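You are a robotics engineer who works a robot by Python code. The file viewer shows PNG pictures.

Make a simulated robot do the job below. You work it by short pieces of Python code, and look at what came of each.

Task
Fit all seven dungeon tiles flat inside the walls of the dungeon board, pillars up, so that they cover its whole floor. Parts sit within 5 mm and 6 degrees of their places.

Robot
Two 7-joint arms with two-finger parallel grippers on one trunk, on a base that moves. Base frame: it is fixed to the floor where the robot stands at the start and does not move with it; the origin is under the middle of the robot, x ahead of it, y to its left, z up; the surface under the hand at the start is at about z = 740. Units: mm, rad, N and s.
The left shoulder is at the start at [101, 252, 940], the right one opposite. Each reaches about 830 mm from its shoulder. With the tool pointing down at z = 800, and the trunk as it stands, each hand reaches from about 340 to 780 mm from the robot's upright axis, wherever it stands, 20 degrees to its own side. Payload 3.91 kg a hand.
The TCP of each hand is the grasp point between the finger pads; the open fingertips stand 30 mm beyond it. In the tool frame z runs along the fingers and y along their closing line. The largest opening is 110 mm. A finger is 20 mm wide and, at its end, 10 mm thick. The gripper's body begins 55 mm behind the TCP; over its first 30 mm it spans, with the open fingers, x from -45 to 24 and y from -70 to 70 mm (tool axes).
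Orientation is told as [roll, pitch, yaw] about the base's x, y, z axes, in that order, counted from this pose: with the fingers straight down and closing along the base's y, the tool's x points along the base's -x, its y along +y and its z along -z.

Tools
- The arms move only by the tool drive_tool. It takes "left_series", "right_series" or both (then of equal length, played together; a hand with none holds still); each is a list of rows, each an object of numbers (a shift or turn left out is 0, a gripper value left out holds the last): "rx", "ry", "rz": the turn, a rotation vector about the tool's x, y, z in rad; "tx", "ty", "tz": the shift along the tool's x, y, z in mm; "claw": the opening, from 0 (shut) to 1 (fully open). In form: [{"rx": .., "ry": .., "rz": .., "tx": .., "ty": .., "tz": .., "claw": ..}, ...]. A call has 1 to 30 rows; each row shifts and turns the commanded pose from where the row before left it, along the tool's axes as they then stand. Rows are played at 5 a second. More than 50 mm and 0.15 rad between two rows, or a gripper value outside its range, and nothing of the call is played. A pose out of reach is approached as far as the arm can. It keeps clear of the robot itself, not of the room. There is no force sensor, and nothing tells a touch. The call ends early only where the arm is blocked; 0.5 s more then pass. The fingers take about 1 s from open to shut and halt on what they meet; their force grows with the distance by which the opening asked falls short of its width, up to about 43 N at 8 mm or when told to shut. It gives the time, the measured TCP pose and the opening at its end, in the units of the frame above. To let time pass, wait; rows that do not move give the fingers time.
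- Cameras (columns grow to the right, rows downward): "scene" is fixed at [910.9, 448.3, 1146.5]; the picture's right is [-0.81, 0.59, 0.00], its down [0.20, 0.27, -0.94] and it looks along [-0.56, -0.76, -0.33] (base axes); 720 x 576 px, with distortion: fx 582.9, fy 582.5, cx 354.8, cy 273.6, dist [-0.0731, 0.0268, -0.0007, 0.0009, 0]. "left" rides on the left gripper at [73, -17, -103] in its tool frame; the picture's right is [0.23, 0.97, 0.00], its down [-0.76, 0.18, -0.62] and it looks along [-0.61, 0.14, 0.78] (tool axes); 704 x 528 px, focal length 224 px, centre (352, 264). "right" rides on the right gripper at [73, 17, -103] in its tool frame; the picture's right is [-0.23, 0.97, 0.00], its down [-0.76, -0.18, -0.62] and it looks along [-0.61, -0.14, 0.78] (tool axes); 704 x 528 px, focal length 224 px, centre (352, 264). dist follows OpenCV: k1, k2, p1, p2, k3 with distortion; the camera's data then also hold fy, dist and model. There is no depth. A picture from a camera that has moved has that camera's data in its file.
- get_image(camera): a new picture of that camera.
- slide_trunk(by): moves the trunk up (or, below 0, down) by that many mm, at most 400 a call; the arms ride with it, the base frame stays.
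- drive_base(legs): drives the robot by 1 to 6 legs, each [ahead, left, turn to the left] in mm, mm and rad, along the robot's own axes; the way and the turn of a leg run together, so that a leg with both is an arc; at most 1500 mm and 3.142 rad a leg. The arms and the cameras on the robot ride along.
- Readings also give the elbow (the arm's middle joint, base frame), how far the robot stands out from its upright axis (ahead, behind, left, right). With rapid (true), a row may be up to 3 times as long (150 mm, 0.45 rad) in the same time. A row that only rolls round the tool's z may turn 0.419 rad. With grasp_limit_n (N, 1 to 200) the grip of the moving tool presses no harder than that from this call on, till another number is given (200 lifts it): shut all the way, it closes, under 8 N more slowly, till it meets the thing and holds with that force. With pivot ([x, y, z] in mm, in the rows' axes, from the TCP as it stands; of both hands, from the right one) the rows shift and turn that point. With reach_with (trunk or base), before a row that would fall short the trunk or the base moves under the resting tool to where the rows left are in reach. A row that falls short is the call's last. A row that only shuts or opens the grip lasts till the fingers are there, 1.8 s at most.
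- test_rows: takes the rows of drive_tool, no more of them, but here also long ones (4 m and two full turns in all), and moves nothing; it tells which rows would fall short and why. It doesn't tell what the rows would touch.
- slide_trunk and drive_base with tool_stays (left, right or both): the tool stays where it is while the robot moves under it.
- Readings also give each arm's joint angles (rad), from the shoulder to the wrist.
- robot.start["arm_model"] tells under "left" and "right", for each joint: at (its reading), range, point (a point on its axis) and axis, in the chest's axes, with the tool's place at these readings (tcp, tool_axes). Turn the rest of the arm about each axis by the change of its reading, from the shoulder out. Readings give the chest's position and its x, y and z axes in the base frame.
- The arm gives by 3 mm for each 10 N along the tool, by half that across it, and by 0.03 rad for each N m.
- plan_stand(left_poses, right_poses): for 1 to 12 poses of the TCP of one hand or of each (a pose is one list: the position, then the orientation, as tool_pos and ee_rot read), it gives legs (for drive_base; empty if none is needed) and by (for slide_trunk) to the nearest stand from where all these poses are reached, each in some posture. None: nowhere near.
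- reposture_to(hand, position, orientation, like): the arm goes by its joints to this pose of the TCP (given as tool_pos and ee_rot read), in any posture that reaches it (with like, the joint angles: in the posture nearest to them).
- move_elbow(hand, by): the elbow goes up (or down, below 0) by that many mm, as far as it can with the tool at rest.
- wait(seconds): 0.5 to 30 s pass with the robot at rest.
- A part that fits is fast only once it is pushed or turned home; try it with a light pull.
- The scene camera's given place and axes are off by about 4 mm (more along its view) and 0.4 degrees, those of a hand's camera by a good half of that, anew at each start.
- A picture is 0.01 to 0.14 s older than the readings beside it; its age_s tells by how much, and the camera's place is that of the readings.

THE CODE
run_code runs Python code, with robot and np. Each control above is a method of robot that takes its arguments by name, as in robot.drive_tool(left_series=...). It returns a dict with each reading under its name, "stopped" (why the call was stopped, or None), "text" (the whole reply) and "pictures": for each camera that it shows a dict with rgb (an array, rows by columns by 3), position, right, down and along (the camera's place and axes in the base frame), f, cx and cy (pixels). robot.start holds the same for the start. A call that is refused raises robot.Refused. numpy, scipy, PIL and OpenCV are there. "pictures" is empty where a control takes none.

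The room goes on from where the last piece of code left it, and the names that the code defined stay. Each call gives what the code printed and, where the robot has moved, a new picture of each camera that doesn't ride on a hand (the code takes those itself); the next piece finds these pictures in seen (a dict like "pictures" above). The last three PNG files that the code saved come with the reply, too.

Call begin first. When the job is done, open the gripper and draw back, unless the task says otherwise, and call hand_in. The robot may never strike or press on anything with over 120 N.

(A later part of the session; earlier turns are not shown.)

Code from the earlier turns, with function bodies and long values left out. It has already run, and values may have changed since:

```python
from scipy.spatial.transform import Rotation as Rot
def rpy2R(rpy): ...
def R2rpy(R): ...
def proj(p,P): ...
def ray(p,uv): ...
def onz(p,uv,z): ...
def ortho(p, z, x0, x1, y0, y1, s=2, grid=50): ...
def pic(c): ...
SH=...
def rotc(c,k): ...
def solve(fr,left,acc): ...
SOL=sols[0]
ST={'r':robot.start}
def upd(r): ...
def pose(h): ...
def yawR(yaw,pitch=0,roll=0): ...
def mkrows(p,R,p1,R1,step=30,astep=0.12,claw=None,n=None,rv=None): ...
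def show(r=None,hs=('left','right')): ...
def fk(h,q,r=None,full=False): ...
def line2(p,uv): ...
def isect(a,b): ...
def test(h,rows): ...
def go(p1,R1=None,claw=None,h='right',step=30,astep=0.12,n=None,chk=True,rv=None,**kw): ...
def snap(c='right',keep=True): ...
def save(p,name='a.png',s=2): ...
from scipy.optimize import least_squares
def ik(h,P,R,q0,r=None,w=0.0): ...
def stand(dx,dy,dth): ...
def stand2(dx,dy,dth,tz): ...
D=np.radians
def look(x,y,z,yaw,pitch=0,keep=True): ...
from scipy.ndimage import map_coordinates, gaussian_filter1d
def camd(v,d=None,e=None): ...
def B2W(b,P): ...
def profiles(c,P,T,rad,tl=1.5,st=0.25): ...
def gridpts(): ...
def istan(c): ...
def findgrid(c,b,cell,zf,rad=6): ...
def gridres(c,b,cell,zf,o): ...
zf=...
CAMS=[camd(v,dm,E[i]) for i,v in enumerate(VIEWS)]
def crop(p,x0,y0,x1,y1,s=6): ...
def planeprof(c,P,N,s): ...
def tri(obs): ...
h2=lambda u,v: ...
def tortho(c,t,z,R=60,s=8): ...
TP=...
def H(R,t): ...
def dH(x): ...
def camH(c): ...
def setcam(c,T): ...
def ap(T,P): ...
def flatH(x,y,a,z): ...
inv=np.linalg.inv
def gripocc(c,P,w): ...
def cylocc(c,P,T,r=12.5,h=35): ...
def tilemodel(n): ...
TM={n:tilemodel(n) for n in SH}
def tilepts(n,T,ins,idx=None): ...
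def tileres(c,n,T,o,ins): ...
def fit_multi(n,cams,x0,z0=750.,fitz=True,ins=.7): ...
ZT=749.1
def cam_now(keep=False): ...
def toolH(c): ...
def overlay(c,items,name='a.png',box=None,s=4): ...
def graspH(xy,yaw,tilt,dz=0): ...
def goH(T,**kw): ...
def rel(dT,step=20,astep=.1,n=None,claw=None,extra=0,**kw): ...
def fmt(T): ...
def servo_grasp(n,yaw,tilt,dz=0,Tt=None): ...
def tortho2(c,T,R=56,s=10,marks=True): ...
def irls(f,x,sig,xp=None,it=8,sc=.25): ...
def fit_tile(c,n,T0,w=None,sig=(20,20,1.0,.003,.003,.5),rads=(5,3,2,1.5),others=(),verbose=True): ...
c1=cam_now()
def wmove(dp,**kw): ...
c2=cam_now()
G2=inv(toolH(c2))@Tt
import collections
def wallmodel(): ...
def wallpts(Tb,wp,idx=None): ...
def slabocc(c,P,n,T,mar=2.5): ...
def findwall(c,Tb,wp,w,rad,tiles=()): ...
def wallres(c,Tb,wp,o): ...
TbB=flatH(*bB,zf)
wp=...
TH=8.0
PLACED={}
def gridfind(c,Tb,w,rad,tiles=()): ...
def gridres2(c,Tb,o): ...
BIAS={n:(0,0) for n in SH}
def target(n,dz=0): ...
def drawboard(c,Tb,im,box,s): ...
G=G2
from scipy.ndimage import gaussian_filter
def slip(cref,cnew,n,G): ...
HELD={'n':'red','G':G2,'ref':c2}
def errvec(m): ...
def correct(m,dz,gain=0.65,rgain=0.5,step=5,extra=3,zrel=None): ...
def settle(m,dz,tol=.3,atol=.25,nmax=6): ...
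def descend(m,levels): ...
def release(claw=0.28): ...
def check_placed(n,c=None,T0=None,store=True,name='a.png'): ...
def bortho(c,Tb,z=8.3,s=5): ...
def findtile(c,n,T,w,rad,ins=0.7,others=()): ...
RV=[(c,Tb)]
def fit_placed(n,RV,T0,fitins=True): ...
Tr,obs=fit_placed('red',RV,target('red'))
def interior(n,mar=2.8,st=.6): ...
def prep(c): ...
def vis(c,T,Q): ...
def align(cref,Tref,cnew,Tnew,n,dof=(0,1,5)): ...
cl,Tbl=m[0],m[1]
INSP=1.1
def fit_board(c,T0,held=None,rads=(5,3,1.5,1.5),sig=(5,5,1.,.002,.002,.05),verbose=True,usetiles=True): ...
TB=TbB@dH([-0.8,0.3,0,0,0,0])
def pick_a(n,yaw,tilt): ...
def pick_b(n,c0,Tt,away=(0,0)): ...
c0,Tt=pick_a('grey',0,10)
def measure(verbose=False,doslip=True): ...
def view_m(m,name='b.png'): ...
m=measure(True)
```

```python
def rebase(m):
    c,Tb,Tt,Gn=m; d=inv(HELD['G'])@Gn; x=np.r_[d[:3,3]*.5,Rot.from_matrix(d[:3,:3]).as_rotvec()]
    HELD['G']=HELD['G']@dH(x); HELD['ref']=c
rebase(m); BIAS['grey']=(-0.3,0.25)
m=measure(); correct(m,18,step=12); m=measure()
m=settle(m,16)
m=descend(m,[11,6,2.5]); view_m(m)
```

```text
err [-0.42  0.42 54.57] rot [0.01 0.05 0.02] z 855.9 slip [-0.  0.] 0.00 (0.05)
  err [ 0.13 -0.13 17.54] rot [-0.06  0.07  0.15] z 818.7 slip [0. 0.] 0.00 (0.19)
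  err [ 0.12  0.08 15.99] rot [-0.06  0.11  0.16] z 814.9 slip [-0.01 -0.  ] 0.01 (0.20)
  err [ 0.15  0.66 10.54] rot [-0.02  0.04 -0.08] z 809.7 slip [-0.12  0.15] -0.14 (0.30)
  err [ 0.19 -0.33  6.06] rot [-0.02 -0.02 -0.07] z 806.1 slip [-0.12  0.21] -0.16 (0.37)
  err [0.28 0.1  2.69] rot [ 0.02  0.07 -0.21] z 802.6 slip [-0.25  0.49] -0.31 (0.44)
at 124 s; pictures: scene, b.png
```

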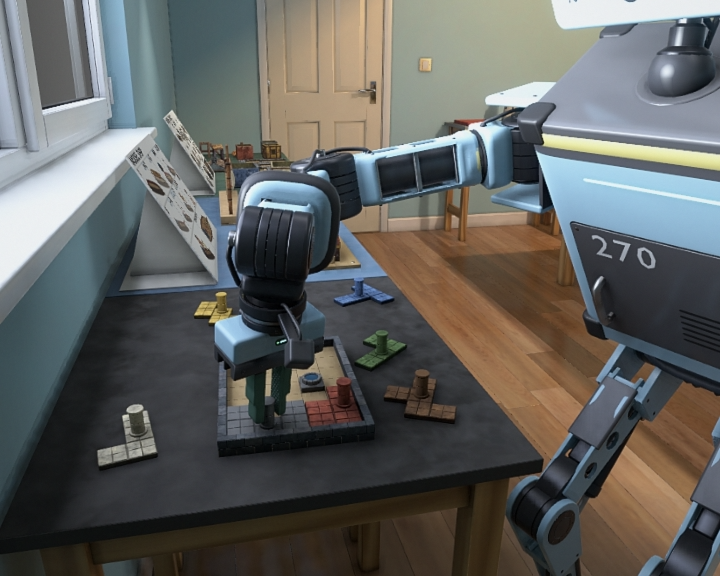

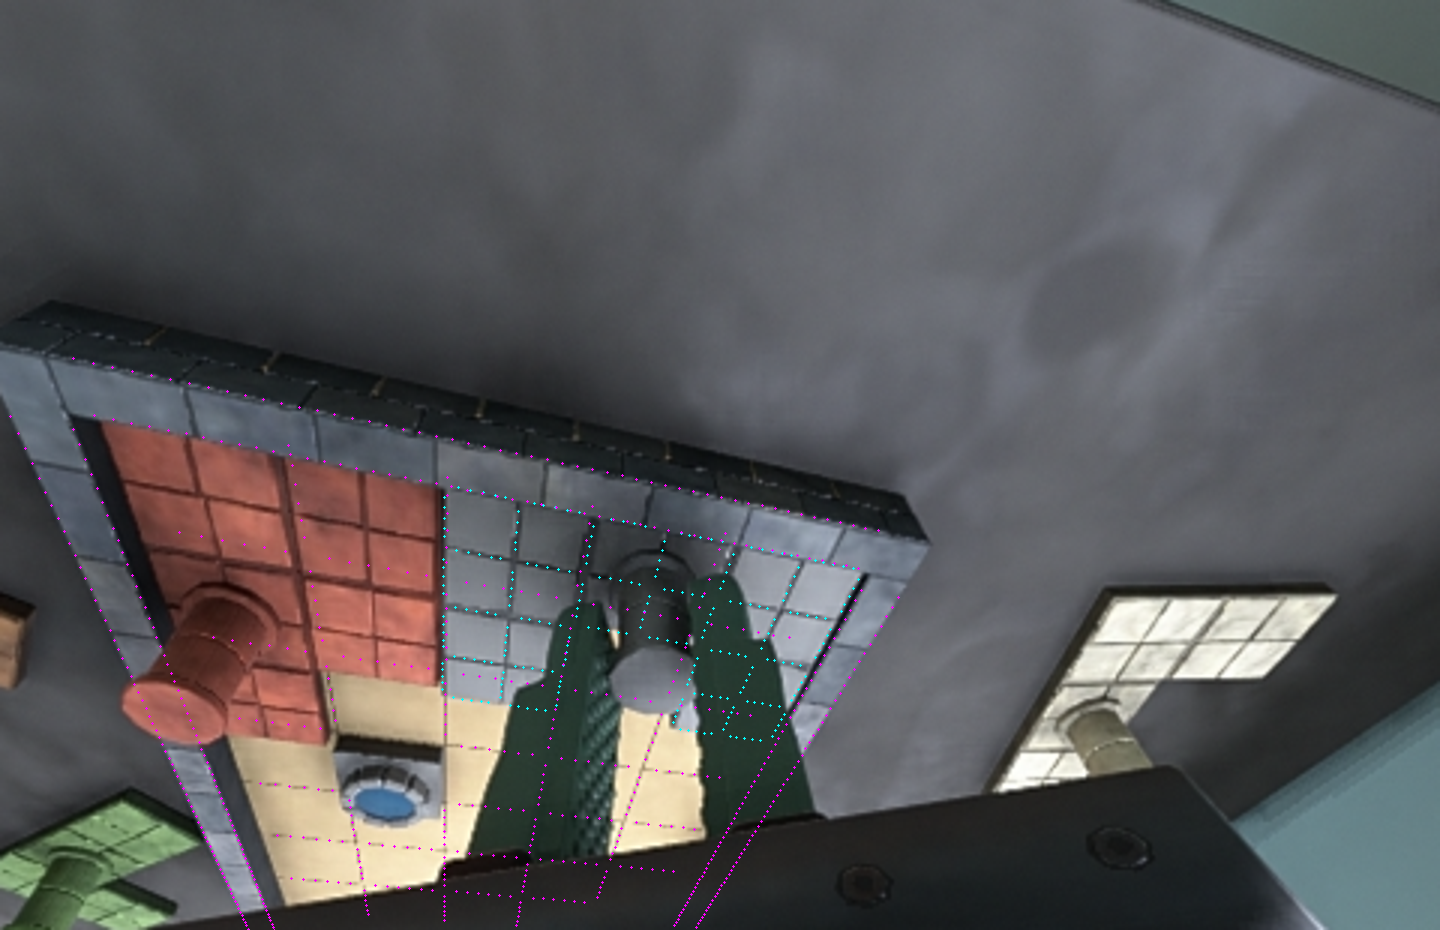

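```python
x,e=align(HELD['ref'],toolH(HELD['ref'])@HELD['G'],m[0],toolH(m[0])@HELD['G'],'grey',dof=(0,1,2,3,4,5)); print(x[:3].round(2),np.degrees(x[3:]).round(2),e)
correct(m,0.6); m=measure()
x,e=align(HELD['ref'],toolH(HELD['ref'])@HELD['G'],m[0],toolH(m[0])@HELD['G'],'grey',dof=(0,1,2,3,4,5)); print(x[:3].round(2),np.degrees(x[3:]).round(2),e)
```

```text
[-0.24  0.66 -0.28] [ 0.9   0.42 -0.17] 0.42097203078535933
  err [0.32 0.04 0.35] rot [-0.05  0.04 -0.21] z 799.7 slip [-0.25  0.55] -0.37 (0.51)
[-0.26  0.7  -0.28] [ 0.79  0.23 -0.32] 0.4962300521194927
at 125 s; pictures: scene
```

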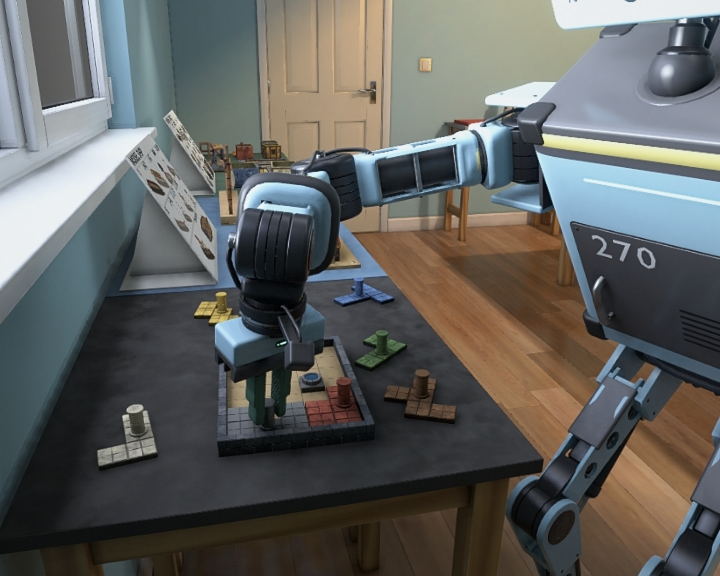

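```python
def release(claw=0.27):
    upd(robot.drive_tool(right_series=[{'claw':0.20},{'claw':0.20},{'claw':claw},{'claw':claw}])); print(' width',ST['r']['right_width'])
    c=cam_now()
    wmove([0,0,45],step=15); return c
def survey(views,names,claw=0.8):
    RV=[]
    for (x,y,z,yaw) in views:
        if go([x,y,z],yawR(D(yaw)),claw=claw) is None: continue
        upd(robot.wait(seconds=.5))
        c=cam_now(); Tb=fit_board(c,TB,None,usetiles=False); RV.append((c,Tb))
    for n in names:
        (i,j),k=SOL[n]; T0=flatH((i-3)*32,(j-2)*32,k*np.pi/2,TH)
        T,_=fit_placed(n,RV,T0); print('    board axes',(T[:2,3]-T0[:2,3]).round(2)); T[2,3]=TH; PLACED[n]=T
    return RV
crel=release(); PLACED['grey']=target('grey')
RV=survey([(610,-115,850,-90),(610,-90,850,-20),(620,-80,850,66)],['red','grey'])
bortho(*RV[1]).save('a.png'); bortho(*RV[2]).save('b.png')
```

```text
width 29.9
 board n 123 192 [] med 0.08 d [-1.27  0.26  1.24] [ 0.04 -0.06 -0.04] sd [0.02 0.02 0.03] [0.06 0.03 0.01]
 board n 164 256 [] med 0.08 d [-0.03 -0.41  0.2 ] [0.03 0.02 0.04] sd [0.02 0.01 0.03] [0.03 0.02 0.01]
 board n 100 223 [] med 0.05 d [ 0.63 -0.05 -0.55] [-0.01 -0.02 -0.03] sd [0.01 0.02 0.03] [0.04 0.03 0.01]
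red [-0.41  0.24] deg -0.53 z 8.52 ins 1.24 med 0.21 [191, 190, 178]
    board axes [-0.41  0.24]
grey [-0.54 -0.4 ] deg 0.01 z 8.19 ins 1.01 med 0.18 [185, 172, 202]
    board axes [-0.4   0.54]
at 136 s; pictures: scene, a.png, b.png
```

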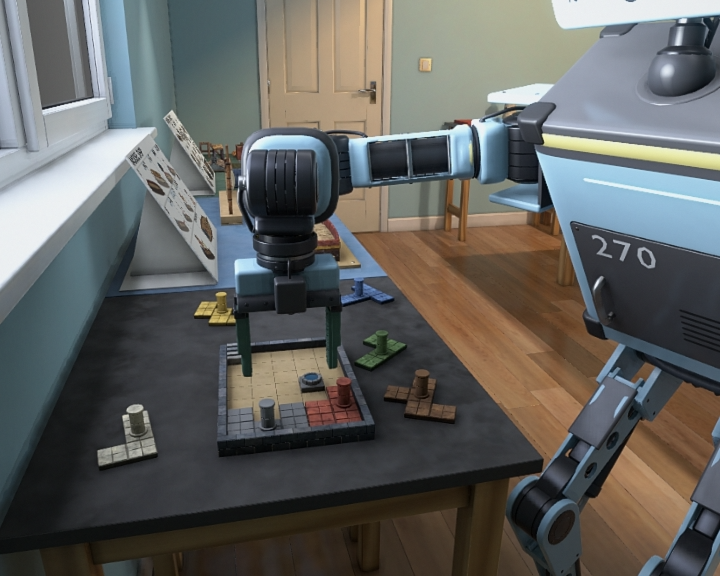

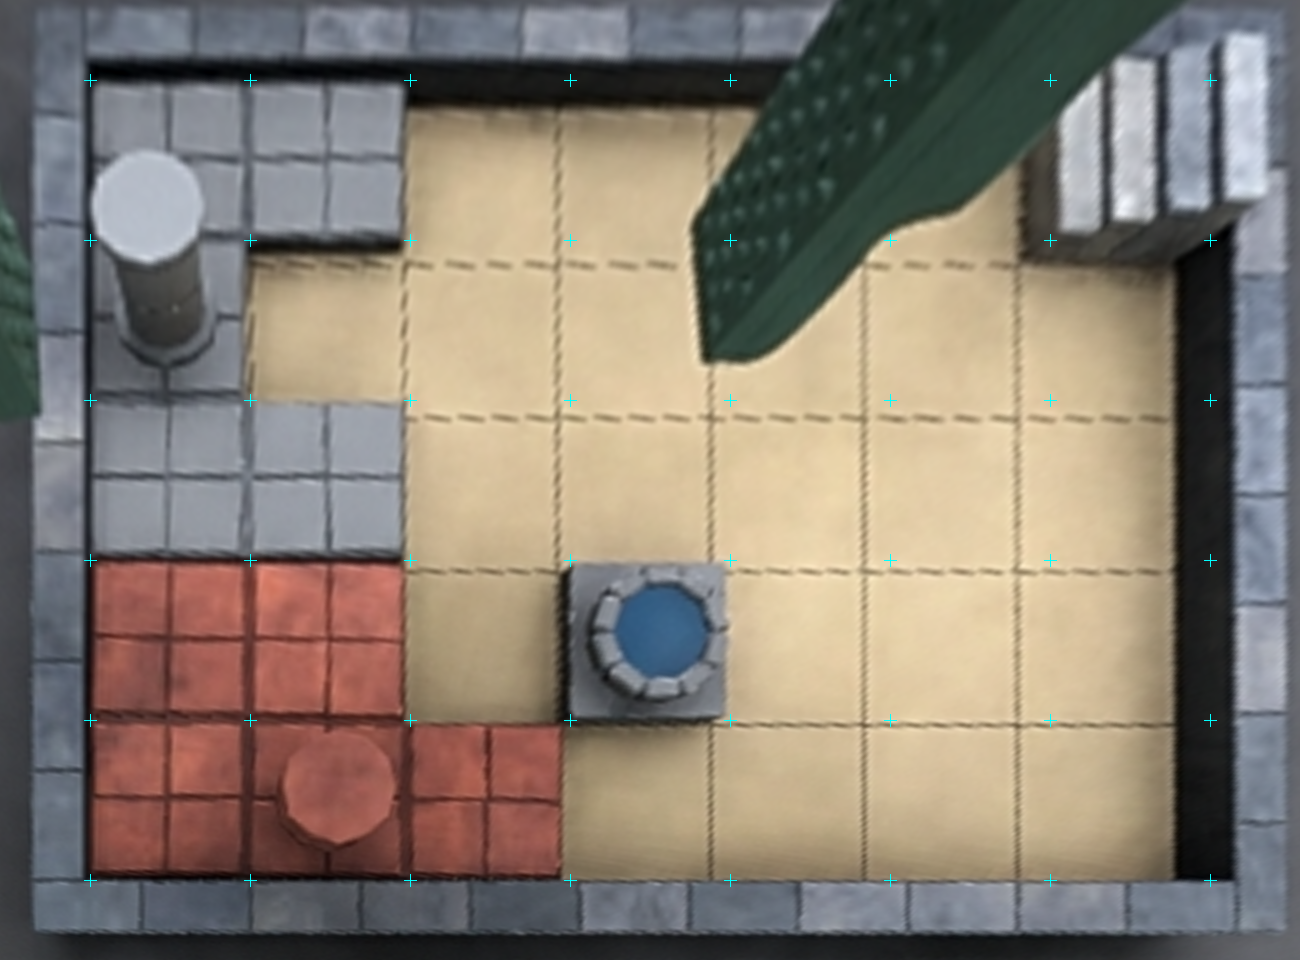

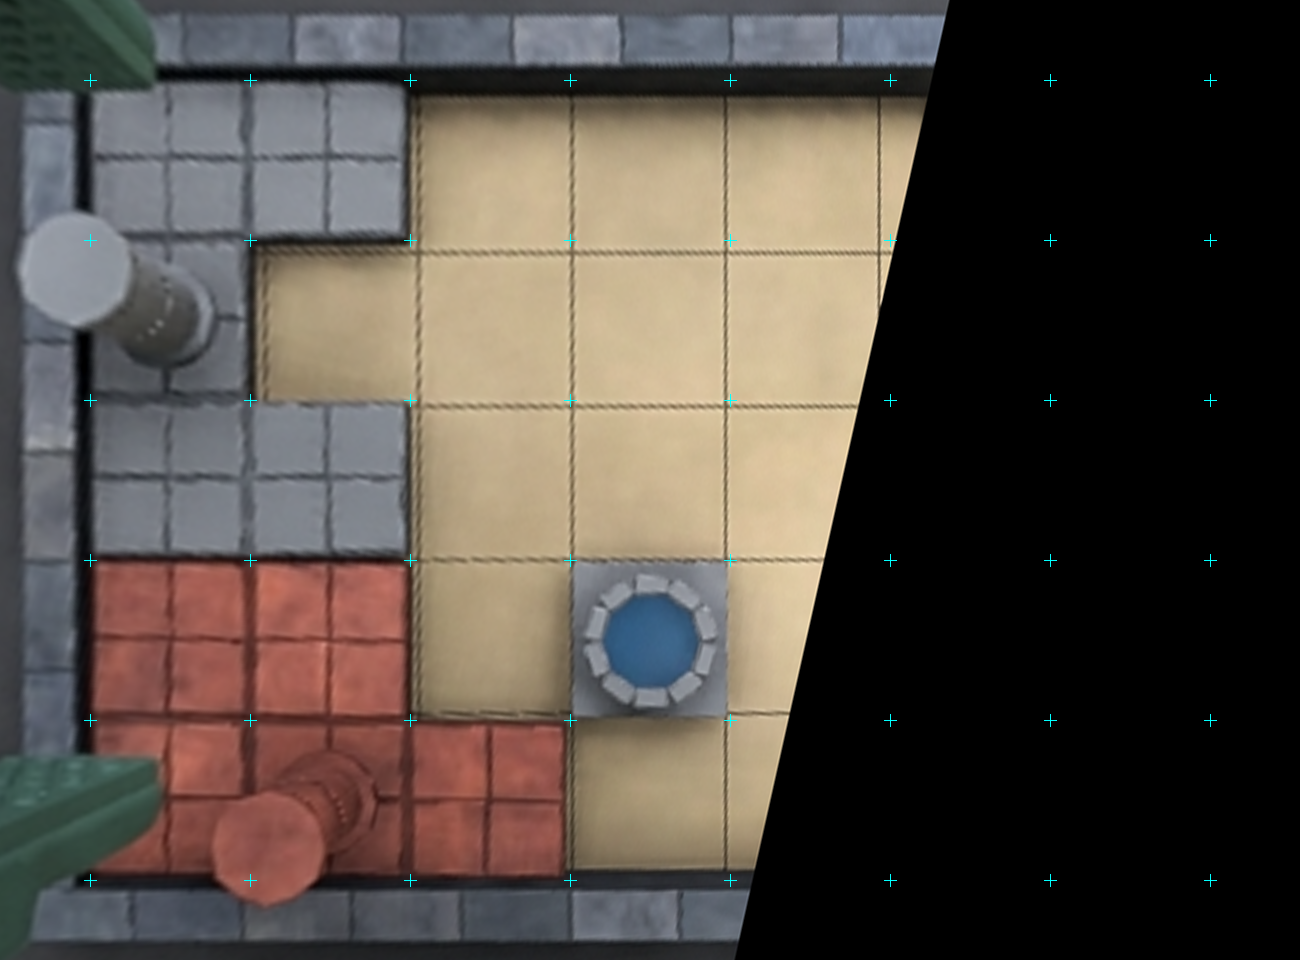

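```python
TB=RV[1][1].copy(); TB=flatH(*np.mean([t[:2,3] for c,t in RV],0),np.mean([np.arctan2(t[1,0],t[0,0]) for c,t in RV]),zf); print(fmt(TB))
r=goH(graspH(TP['green'],-30,0,65),claw=0.42)
if r: c0,Tt=pick_a('green',-30,0)
```

```text
[ 586.22 -148.6   750.85][  -0.    -0.  -114.4]
 fit green n 124 med 0.18 d [-0.36  1.8   0.15] [0.01 0.05 0.3 ] sd [0.16 0.06 0.41] [0.16 0.16 0.12]
 move [-1.63  1.01 41.92][-0.32 -0.48 -0.23]
 fit green n 92 med 0.17 d [ 0.7  -0.11  1.51] [0.09 0.03 0.06] sd [0.17 0.05 0.32] [0.15 0.16 0.12]
 move [-0.3   0.01 -0.45][ 0.12  0.15 -0.17]
 fit green n 94 med 0.19 d [ 0.67 -0.02  1.55] [0.06 0.02 0.11] sd [0.17 0.06 0.32] [0.16 0.16 0.13]
 move [-0.18  0.14 -0.28][ 0.13  0.16 -0.19]
right [418.3, -161.3, 790.1] [0.002, -0.003, -0.526] w 45.9 q [1.763, 1.203, -1.379, 2.417, 1.344, -1.557, 1.73] el [280.7, -435.8, 990.1]
t 142.0 stopped None chest [123.5, 116.3, 1053.2] base [59.8, 114.8, -0.002]
at 142 s; pictures: scene, a.png
```

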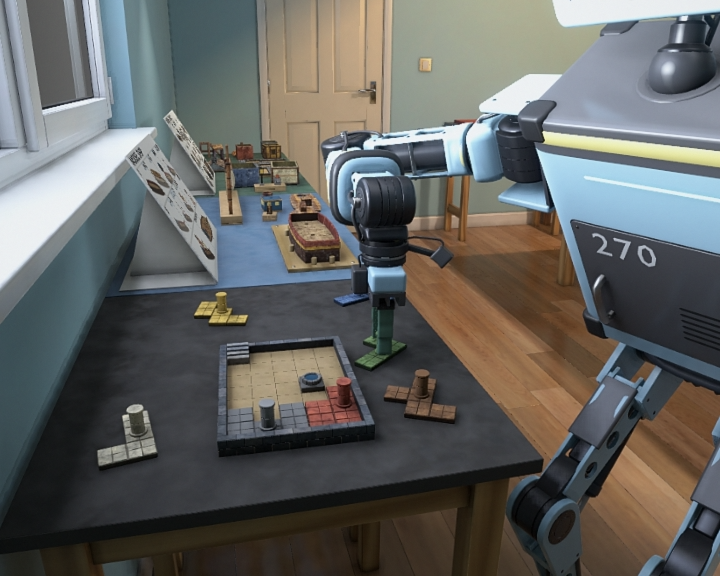

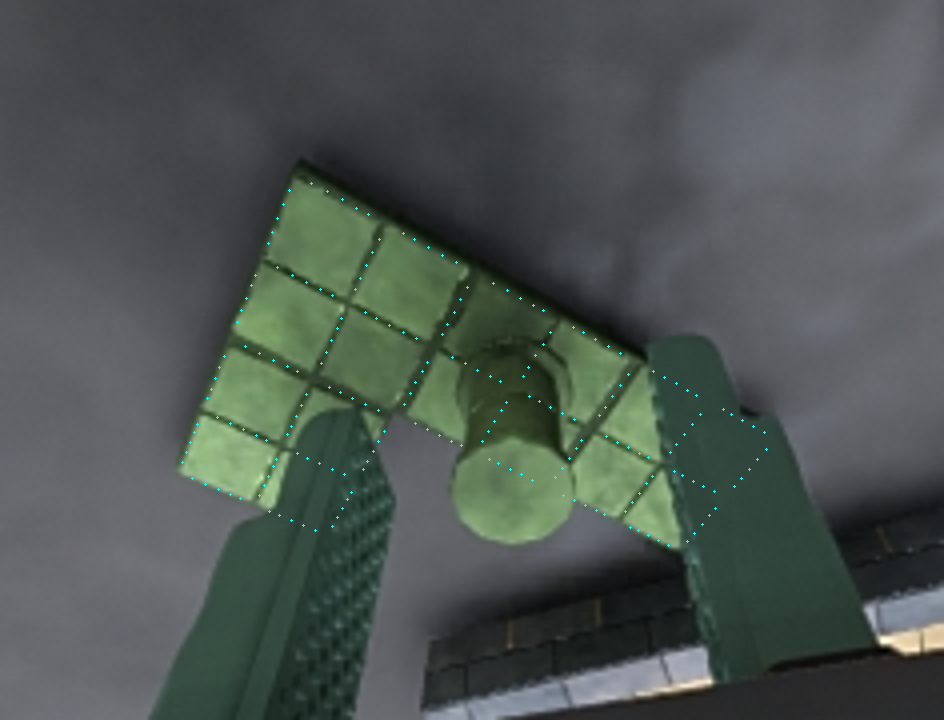

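```python
Tb0=fit_board(c0,TB,('green',Tt)); print('tile z over floor',(inv(Tb0)@Tt)[2,3])
# truth of the tile on the table from views that hold the board as well
def table_truth(n,views):
    Tg0=inv(TB)@flatH(*TP[n],zf-2); x=np.zeros(5); x[4]=.85
    for rad in (3,2,1.5):
        obs=[findtile(c,n,Tb@Tg0@flatH(*x[:4]),c['rd']['right_width'],rad,x[4]) for c,Tb in views]
        x,r,sd=irls(lambda y:np.concatenate([tileres(c,n,Tb@Tg0@flatH(*y[:4]),o,y[4]) for (c,Tb),o in zip(views,obs)]),x,[3,3,.1,.15,1],np.array([0,0,0,0,.85]))
    print(n,x.round(3),[len(o) for o in obs],'med %.2f'%np.median(abs(r))); return Tg0@flatH(*x[:4]),[len(o) for o in obs]
BV=[(CAMS[i],TbB) for i in (7,8,9,10,11)]+RV
Tg,cnt=table_truth('green',BV)
pick_b('green',c0,Tt)
cr=HELD['ref']
for (c,Tb),k in zip(BV,cnt):
    if k>100:
        x,e=align(c,Tb@Tg,cr,toolH(cr)@HELD['G'],'green',dof=(0,1,2,5)); print(k,x[:3].round(2),np.degrees(x[5]).round(2),round(e,2))
```

```text
board n 0 94 [37, 26] med 0.09 d [-1.14  1.94  0.66] [-0.1   0.14  0.17] sd [0.42 0.35 0.37] [0.07 0.08 0.09]
tile z over floor -0.9279170901558018
green [ 0.245 -0.642 -0.005  0.474  0.986] [34, 162, 158, 0, 161, 120, 59, 0] med 0.18
width 17.5
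 fit green n 105 med 0.20 d [ 1.31  0.57 -0.39] [ 0.02  0.02 -0.12] sd [0.15 0.06 0.24] [0.11 0.11 0.12]
 slip [0.01 0.02] deg -0.02 rms 0.22 4105
 fit green n 107 med 0.19 d [-0.05 -0.    0.13] [0.09 0.03 0.03] sd [0.14 0.06 0.23] [0.15 0.15 0.12]
G [-0.22 -0.35 42.12][  66.53 -167.06   -0.1 ]  vs first [-0.04  0.02  0.13][0.09 0.03 0.  ]
162 [-1.24 -0.28  1.91] 0.43 0.53
158 [-1.29 -0.31  2.18] 0.34 0.63
161 [-1.79 -0.86  3.39] -0.08 0.74
120 [-2.83 -0.43  4.14] -0.2 0.82
at 146 s; pictures: scene, a.png
```

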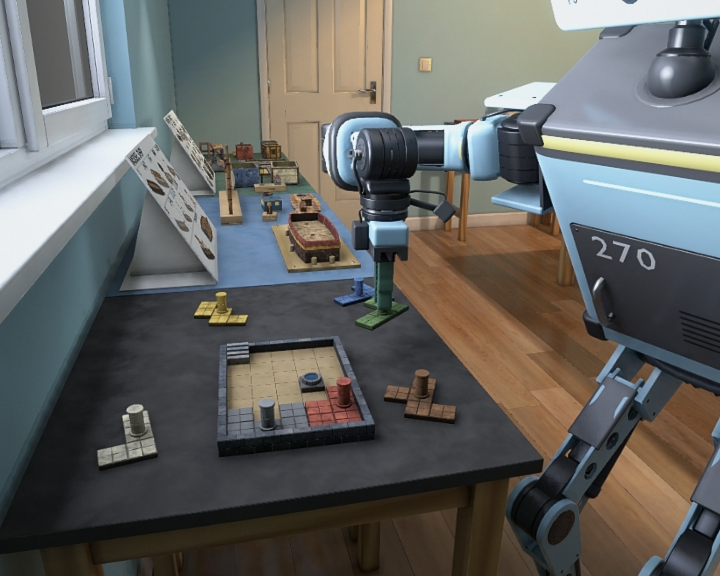

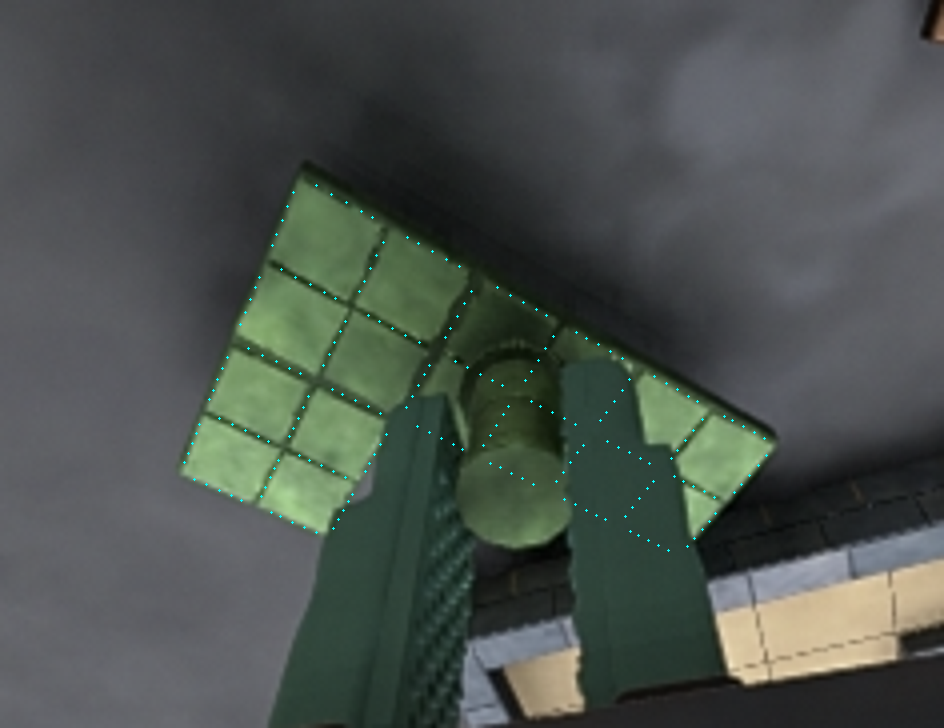

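```python
SLAB=0.6
def rects(n,ins):
    cs=set(SH[n]); R=[]
    for i,j in cs:
        R.append((32*i-16+ins,32*i+16-ins,32*j-16+ins,32*j+16-ins))
        if (i+1,j) in cs: R.append((32*i,32*i+32,32*j-16+ins,32*j+16-ins))
        if (i,j+1) in cs: R.append((32*i-16+ins,32*i+16-ins,32*j,32*j+32))
    return np.array(R)
def corners(R): return np.array([(r[a],r[b],0) for r in R for a in(0,1) for b in(2,3)],float)
def sd_rects(P,R):
    dx=np.maximum(R[None,:,0]-P[:,None,0],P[:,None,0]-R[None,:,1]); dy=np.maximum(R[None,:,2]-P[:,None,1],P[:,None,1]-R[None,:,3])
    return np.maximum(dx,dy).min(1)
FIX=np.array([(-15.5,15.5,-47.5,-16.5),(80.5,112,48.5,80),(-130,-112.5,-99,99),(112.5,130,-99,99),(-130,130,80.5,99),(-130,130,-99,-80.5)])
def nominal(n):
    (i,j),k=SOL[n]; return flatH((i-3)*32,(j-2)*32,k*np.pi/2,TH)
def gaps(n,T,future=True):
    R=rects(n,SLAB); C=ap(T,corners(R)); g=[sd_rects(C,FIX),sd_rects(ap(inv(T),corners(FIX)),R)]
    for m in SH:
        if m==n or (m not in PLACED and not future): continue
        Tm=PLACED.get(m,nominal(m)); Rm=rects(m,SLAB); ex=0 if m in PLACED else 0.15
        g+=[sd_rects(ap(inv(Tm),C),Rm)+ex,sd_rects(ap(inv(T)@Tm,corners(Rm)),R)+ex]
    return np.concatenate(g)
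from scipy.optimize import minimize
ANG={n:0. for n in SH}
def target(n,dz=0):
    (i,j),k=SOL[n]; return flatH((i-3)*32+BIAS[n][0],(j-2)*32+BIAS[n][1],k*np.pi/2+ANG[n],TH+dz)
def besttarget(n):
    (i,j),k=SOL[n]
    mk=lambda x:flatH((i-3)*32+x[0],(j-2)*32+x[1],k*np.pi/2+x[2]/50,TH)
    s=minimize(lambda x:np.log(np.exp(-gaps(n,mk(x))/.2).sum())+2*x[2]**2,np.zeros(3),method='Nelder-Mead',options=dict(initial_simplex=np.r_[np.zeros((1,3)),.3*np.eye(3)]))
    BIAS[n]=tuple(s.x[:2]); ANG[n]=s.x[2]/50; print(n,'bias',s.x[:2].round(2),'deg %.2f'%np.degrees(ANG[n]),'min gap %.2f'%gaps(n,mk(s.x),False).min())
besttarget('green')
r=goH(TB@target('green',55)@inv(HELD['G'])); show(hs=['right'])
m=measure(True); view_m(m)
```

```text
green bias [-0.08  0.31] deg -0.10 min gap 1.00
right [598.8, -120.5, 856.7] [-0.003, -0.009, 1.9] w 17.5 q [2.009, 0.782, -1.349, 1.742, 1.492, -1.696, -0.956] el [394.1, -352.1, 1007.4]
t 150.9 stopped None chest [123.3, 115.0, 1051.1] base [59.7, 114.8, -0.002]
 board n 173 262 [29, 80] med 0.05 d [ 0.58 -0.46 -0.07] [-0.08  0.02 -0.01] sd [0.01 0.01 0.03] [0.03 0.02 0.01]
  err [ 0.12 -0.63 55.68] rot [ 0.07 -0.28 -0.41] z 856.7 slip [-0.03 -0.32] -0.30 (0.45)
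at 151 s; pictures: scene, b.png
```

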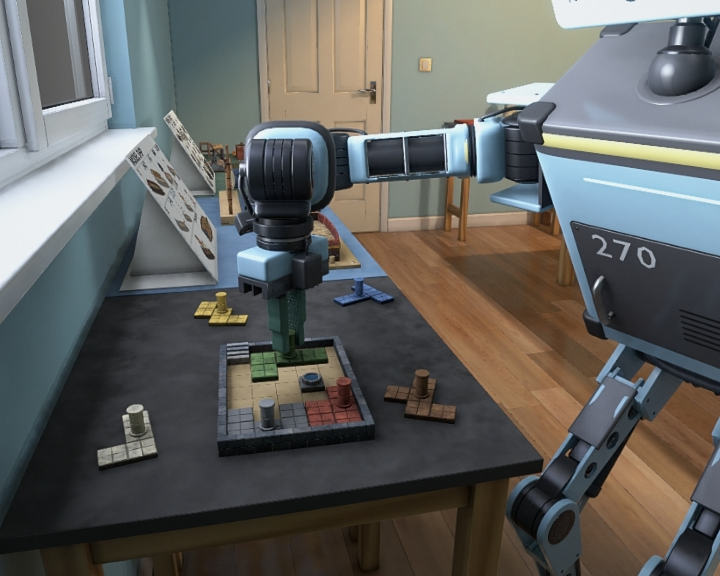

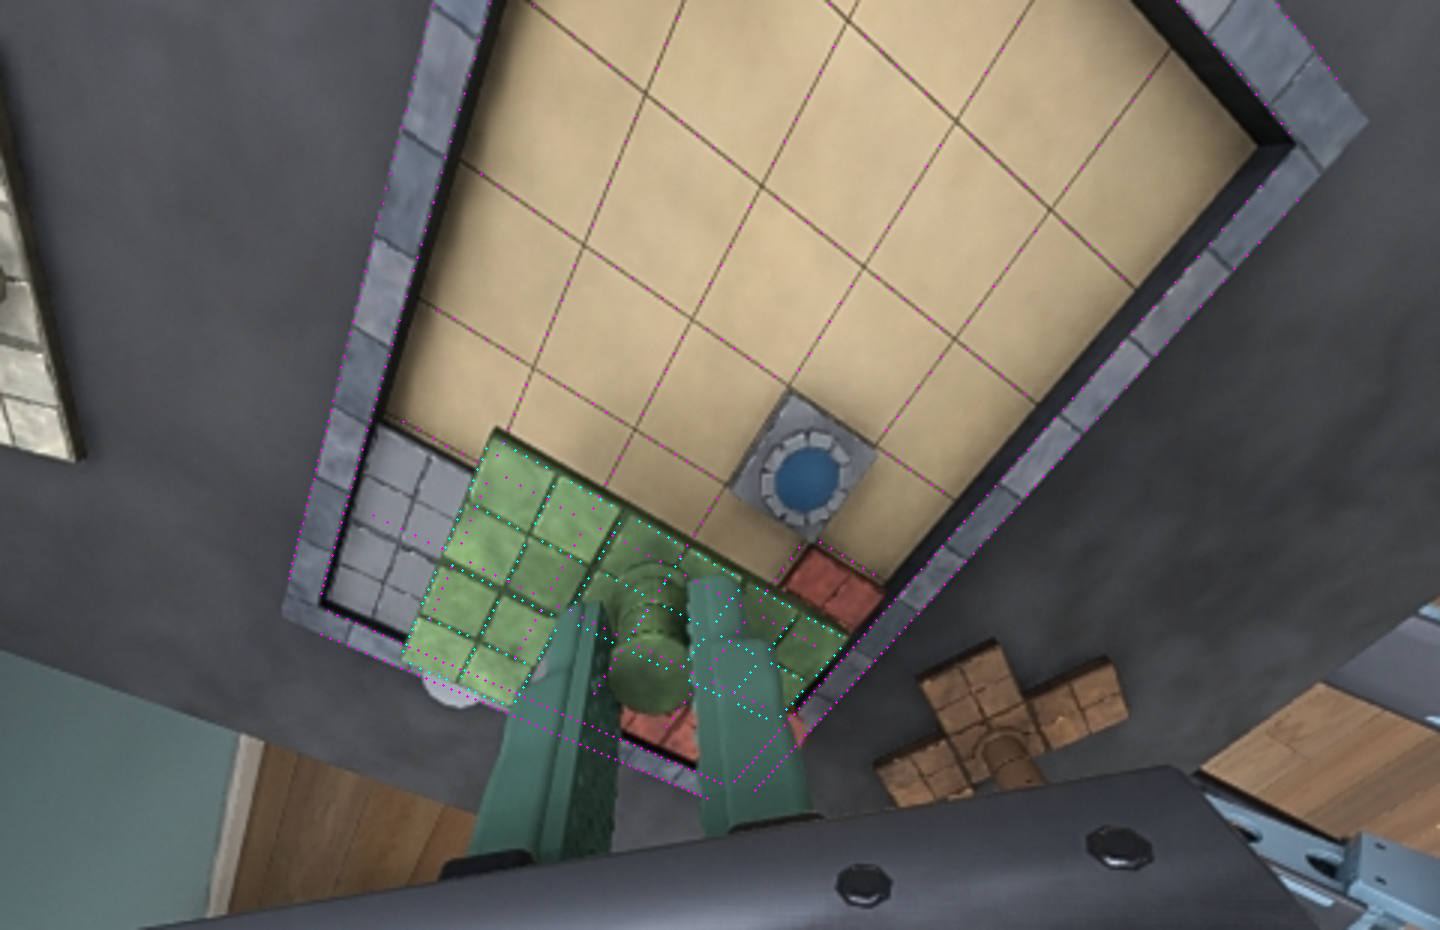

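```python
def silhouette(c,n,T,rad=2.5,zb=-8.,ins=SLAB,verbose=True):
    """offsets (mm, outward) of the slab's lower edges seen against a brighter ground"""
    m=TM[n]; m=m[m[:,4]==2]; N=np.c_[m[:,2:4],np.zeros(len(m))]@T[:3,:3].T
    P=ap(T,np.c_[m[:,:2]-m[:,2:4]*ins,np.full(len(m),zb)]); d=c['position']-P; face=(d*N).sum(1)/d[:,2]
    ok=(face>0.15)&~gripocc(c,P,c['rd']['right_width'])&~cylocc(c,P,T)&~slabocc(c,P+N*(3+ins),n,T,0)
    s=np.arange(-3,3.01,.1); out=collections.defaultdict(list)
    lin=dict(c); lin['rgb']=(c['rgb']/255.)**2.2
    pr=planeprof(lin,P,N,s).mean(2)
    for i in np.where(ok)[0]:
        g=pr[i]; dg=np.gradient(gaussian_filter1d(g,2)); k=np.argmax(dg)
        if k<12 or k>len(s)-13 or g[k+12]<2.0*g[k-12]: continue
        w=np.clip(dg[k-8:k+9]-.4*dg[k],0,None); e=w@s[k-8:k+9]/w.sum()
        out[(int(m[i,2]),int(m[i,3]),m[i,0] if m[i,2] else m[i,1])].append((m[i,:2]@[-m[i,3],m[i,2]],e,face[i]))
    for k,v in out.items():
        v=np.array(v)
        if len(v)>=6:
            p=np.polyfit(v[:,0],v[:,1],1); print('   side',k[:2],k[2],'n',len(v),'span %.0f'%np.ptp(v[:,0]),'off %.2f'%np.median(v[:,1]),'turn %.2f deg'%-np.degrees(p[0]),'rms %.2f'%np.std(v[:,1]-np.polyval(p,v[:,0])),'tan %.2f'%v[:,2].mean())
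silhouette(m[0],'green',toolH(m[0])@HELD['G']); 
silhouette(cr,'green',toolH(cr)@HELD['G'])
print('placed'); 
for c,Tb in RV:
    for n in PLACED: print(n); silhouette(c,n,Tb@PLACED[n])
```

```text
side (-1, 0) -16.0 n 26 span 89 off -0.03 turn 0.49 deg rms 0.29 tan 0.33
   side (-1, 0) -16.0 n 11 span 89 off -0.11 turn -0.05 deg rms 0.09 tan 0.33
placed
red
grey
   side (1, 0) -16.0 n 6 span 22 off 1.56 turn 4.00 deg rms 0.38 tan 0.26
red
grey
   side (1, 0) -16.0 n 8 span 25 off -0.66 turn -3.85 deg rms 0.73 tan 0.62
   side (1, 0) 48.0 n 20 span 57 off -0.42 turn -0.28 deg rms 0.19 tan 0.30
red
grey
   side (0, 1) 16.0 n 9 span 22 off -0.91 turn 0.21 deg rms 0.15 tan 0.37
   side (1, 0) -16.0 n 7 span 25 off -0.46 turn 6.23 deg rms 0.44 tan 0.32
   side (0, 1) 48.0 n 7 span 74 off -0.53 turn 0.19 deg rms 0.12 tan 0.22
at 151 s; pictures: none, as the robot has not moved
```

```python
def rebase(m,f=.5):
    c,Tb,Tt,Gn=m; d=inv(HELD['G'])@Gn; x=np.r_[d[:3,3],Rot.from_matrix(d[:3,:3]).as_rotvec()]*f
    HELD['G']=HELD['G']@dH(x); HELD['ref']=c
rebase(m); m=measure(); correct(m,18,step=12); m=measure()
m=settle(m,11)
silhouette(m[0],'green',m[2])
tortho2(m[0],m[2],R=60,s=10).save('a.png')
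```

```text
err [ 0.11 -0.79 55.68] rot [ 0.07 -0.28 -0.26] z 856.7 slip [0. 0.] -0.00 (0.04)
  err [ 1.04  0.16 17.44] rot [ 0.17  0.35 -0.41] z 818.2 slip [0.03 0.02] -0.05 (0.17)
  err [-0.09  0.48 11.12] rot [-0.18  0.09 -0.04] z 811.6 slip [0.01 0.03] -0.03 (0.17)
  err [-0.15  0.48 11.18] rot [-0.2   0.08 -0.06] z 811.6 slip [0.02 0.03] -0.05 (0.17)
  err [-0.34 -0.5  10.96] rot [-0.21  0.09 -0.08] z 811.8 slip [0.03 0.04] -0.07 (0.17)
  err [ 0.41 -0.05 10.69] rot [ 0.29  0.   -0.08] z 811.6 slip [0.01 0.02] -0.05 (0.18)
  err [ 0.39 -0.05 11.55] rot [ 0.29 -0.   -0.05] z 812.4 slip [0.01 0.03] -0.04 (0.18)
  err [ 0.46  0.11 11.41] rot [-0.19  0.1  -0.07] z 812.3 slip [0.02 0.02] -0.05 (0.18)
   side (-1, 0) -16.0 n 21 span 89 off -0.08 turn 0.56 deg rms 0.32 tan 0.33
at 158 s; pictures: scene, a.png
```

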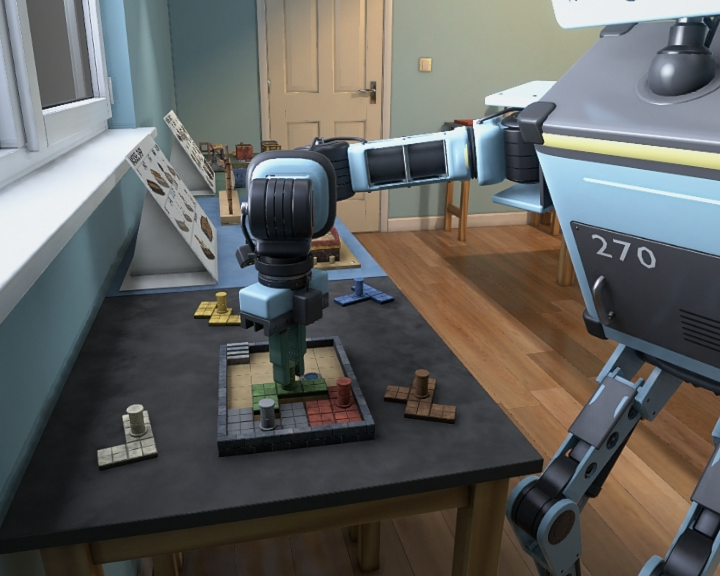

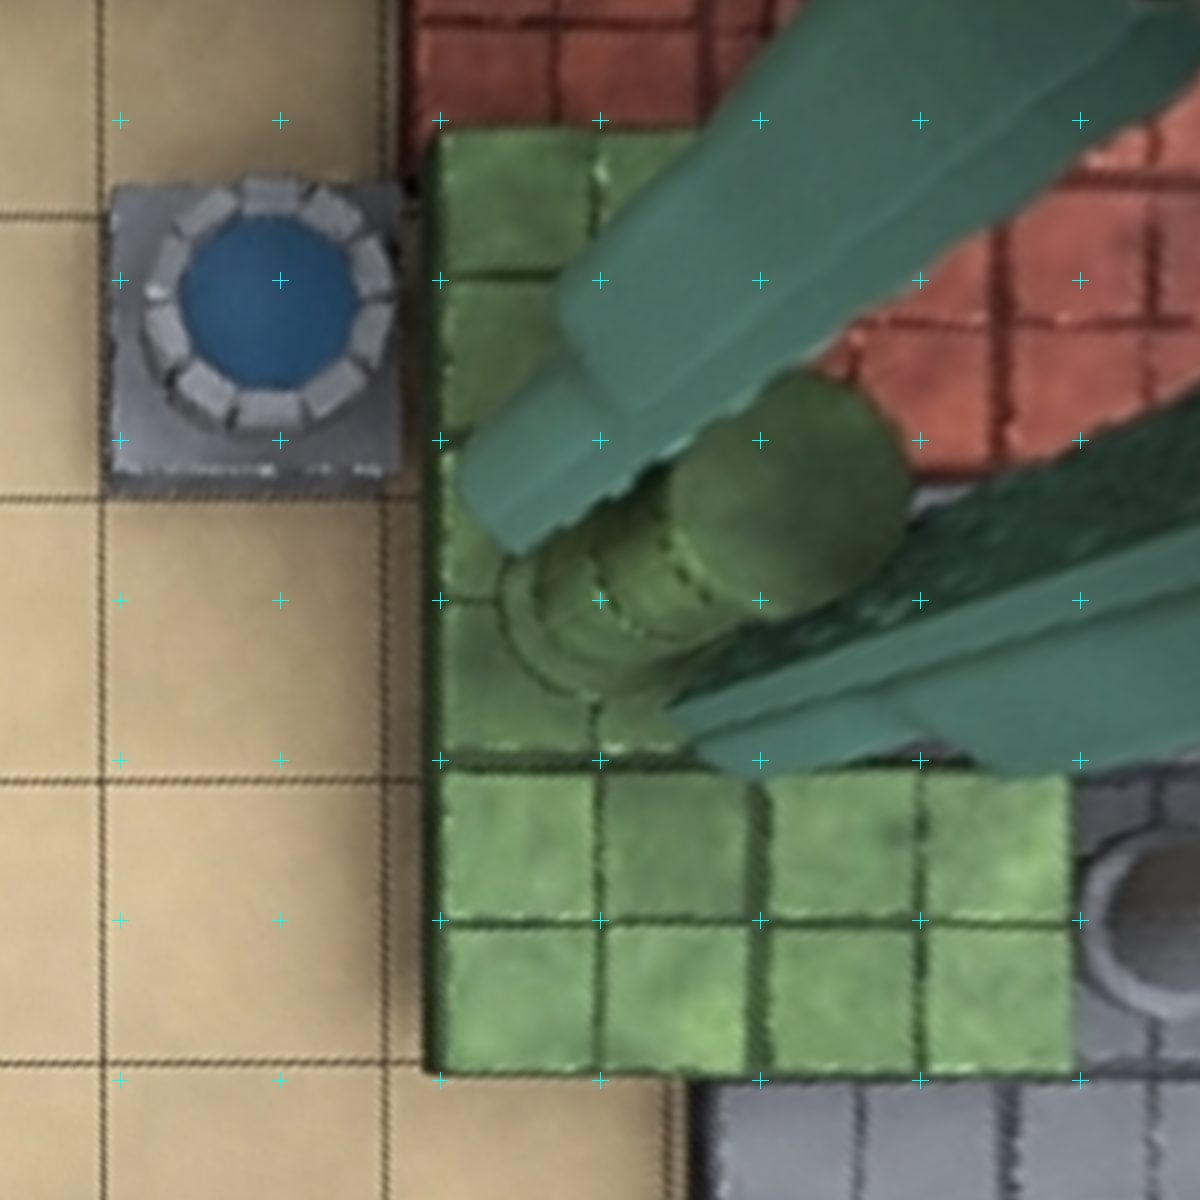

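```python
def slipof(m):
    d=inv(HELD['G'])@m[3]; return np.hypot(*d[:2,3]),abs(np.degrees(np.arctan2(d[1,0],d[0,0])))
def descend(m,levels,gain=.4):
    for dz in levels:
        correct(m,dz,gain=gain,rgain=.35); m=measure(); e=errvec(m)
        if e[2]-dz>1.3 or np.hypot(*e[:2])>1.1 or slipof(m)[0]>.6: print('CHECK at',dz); break
    return m
m=descend(m,[9.3,6.5,3.5,0.8]); view_m(m)
```

```text
err [-0.56  0.29  9.12] rot [-0.17  0.1  -0.07] z 809.1 slip [0.03 0.04] -0.07 (0.20)
  err [0.58 0.14 6.27] rot [-0.18  0.11 -0.1 ] z 807.6 slip [0.04 0.04] -0.08 (0.19)
  err [-0.73 -0.64  3.12] rot [-0.18  0.07 -0.09] z 803.9 slip [0.03 0.04] -0.06 (0.19)
  err [-0.8  -0.6   1.29] rot [-0.2   0.11 -0.12] z 801.8 slip [0.05 0.05] -0.10 (0.18)
at 162 s; pictures: scene, b.png
```

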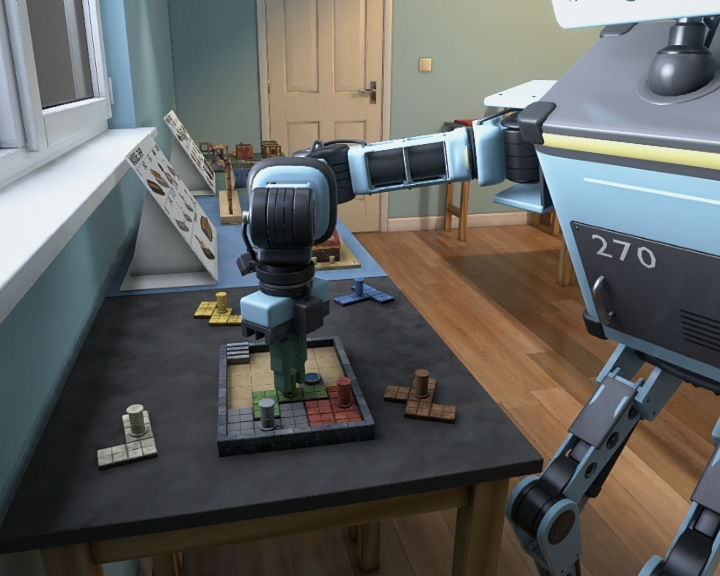

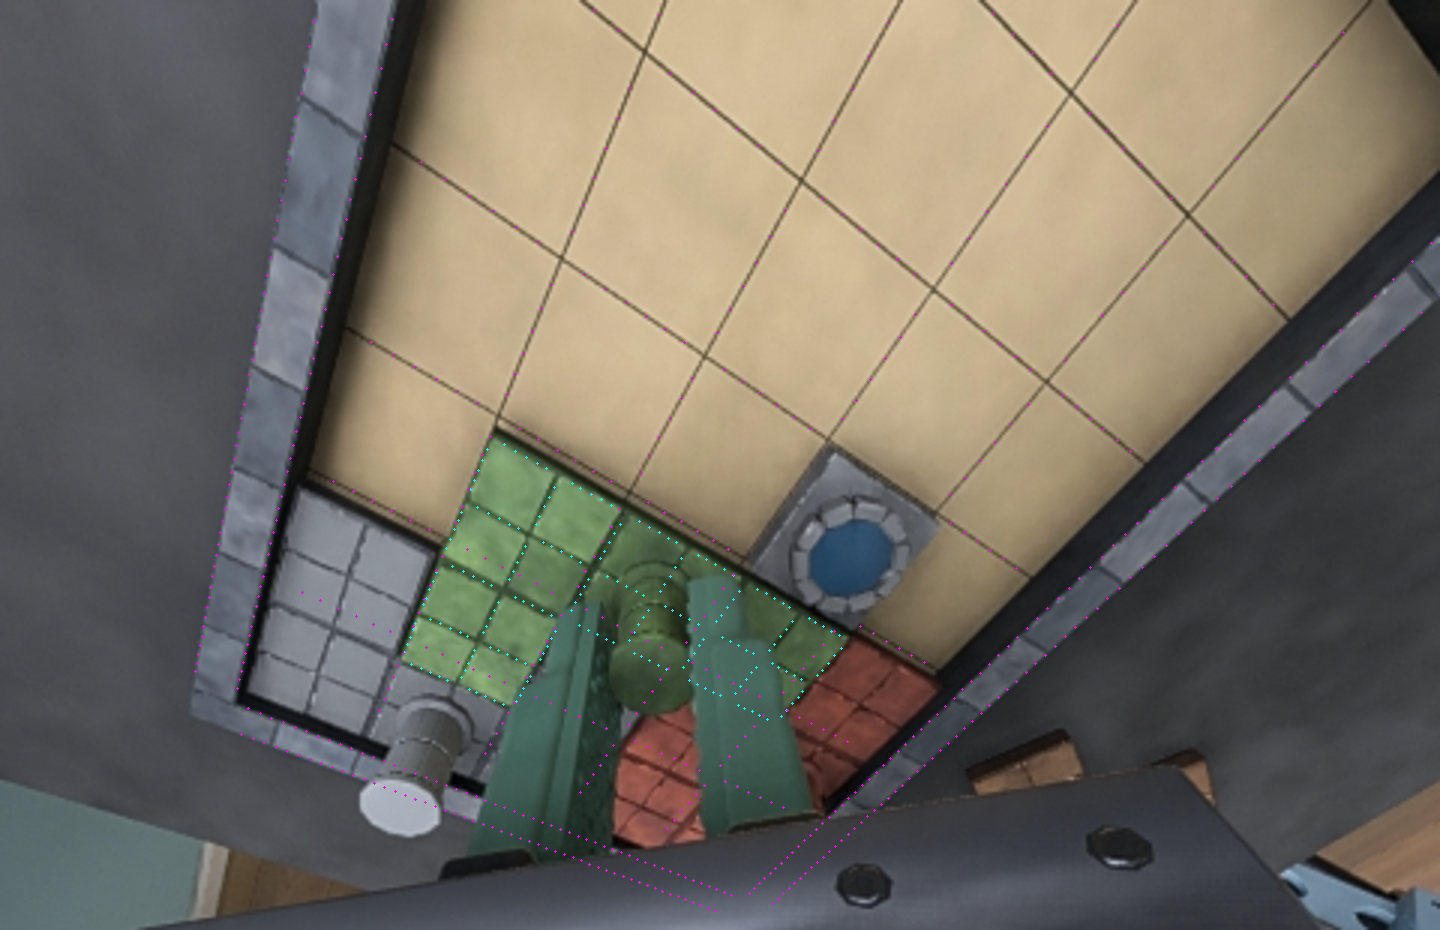

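```python
def touchdown(m,z=0.3):
    for k in range(3):
        e=errvec(m)
        if e[2]<z+.45: break
        correct(m,z,gain=.15,rgain=.1); m=measure()
    return m
m=touchdown(m,.3)
crel=release(); PLACED['green']=flatH(*(inv(m[1])@m[2])[:2,3],np.pi,TH)
RV=survey([(600,-130,850,70),(600,-120,850,-20)],['red','grey','green'])
bortho(*RV[1]).save('a.png')
```

```text
err [-0.07  0.28  0.3 ] rot [-0.2   0.13 -0.09] z 801.7 slip [0.02 0.05] -0.07 (0.20)
 width 29.2
 board n 142 233 [] med 0.06 d [-0.7   1.14  0.34] [ 0.05 -0.03 -0.06] sd [0.01 0.02 0.02] [0.04 0.02 0.01]
 board n 139 311 [] med 0.09 d [-0.3   0.4  -1.08] [0.24 0.04 0.03] sd [0.02 0.01 0.02] [0.03 0.03 0.01]
red [-0.56  0.29] deg -0.57 z 8.10 ins 1.17 med 0.23 [148, 211]
    board axes [-0.56  0.29]
grey [-0.62 -0.5 ] deg 0.01 z 8.14 ins 1.02 med 0.12 [181, 172]
    board axes [-0.5   0.62]
green [-0.03 -0.79] deg 0.03 z 7.85 ins 1.18 med 0.14 [163, 145]
    board axes [0.03 0.79]
at 171 s; pictures: scene, a.png
```

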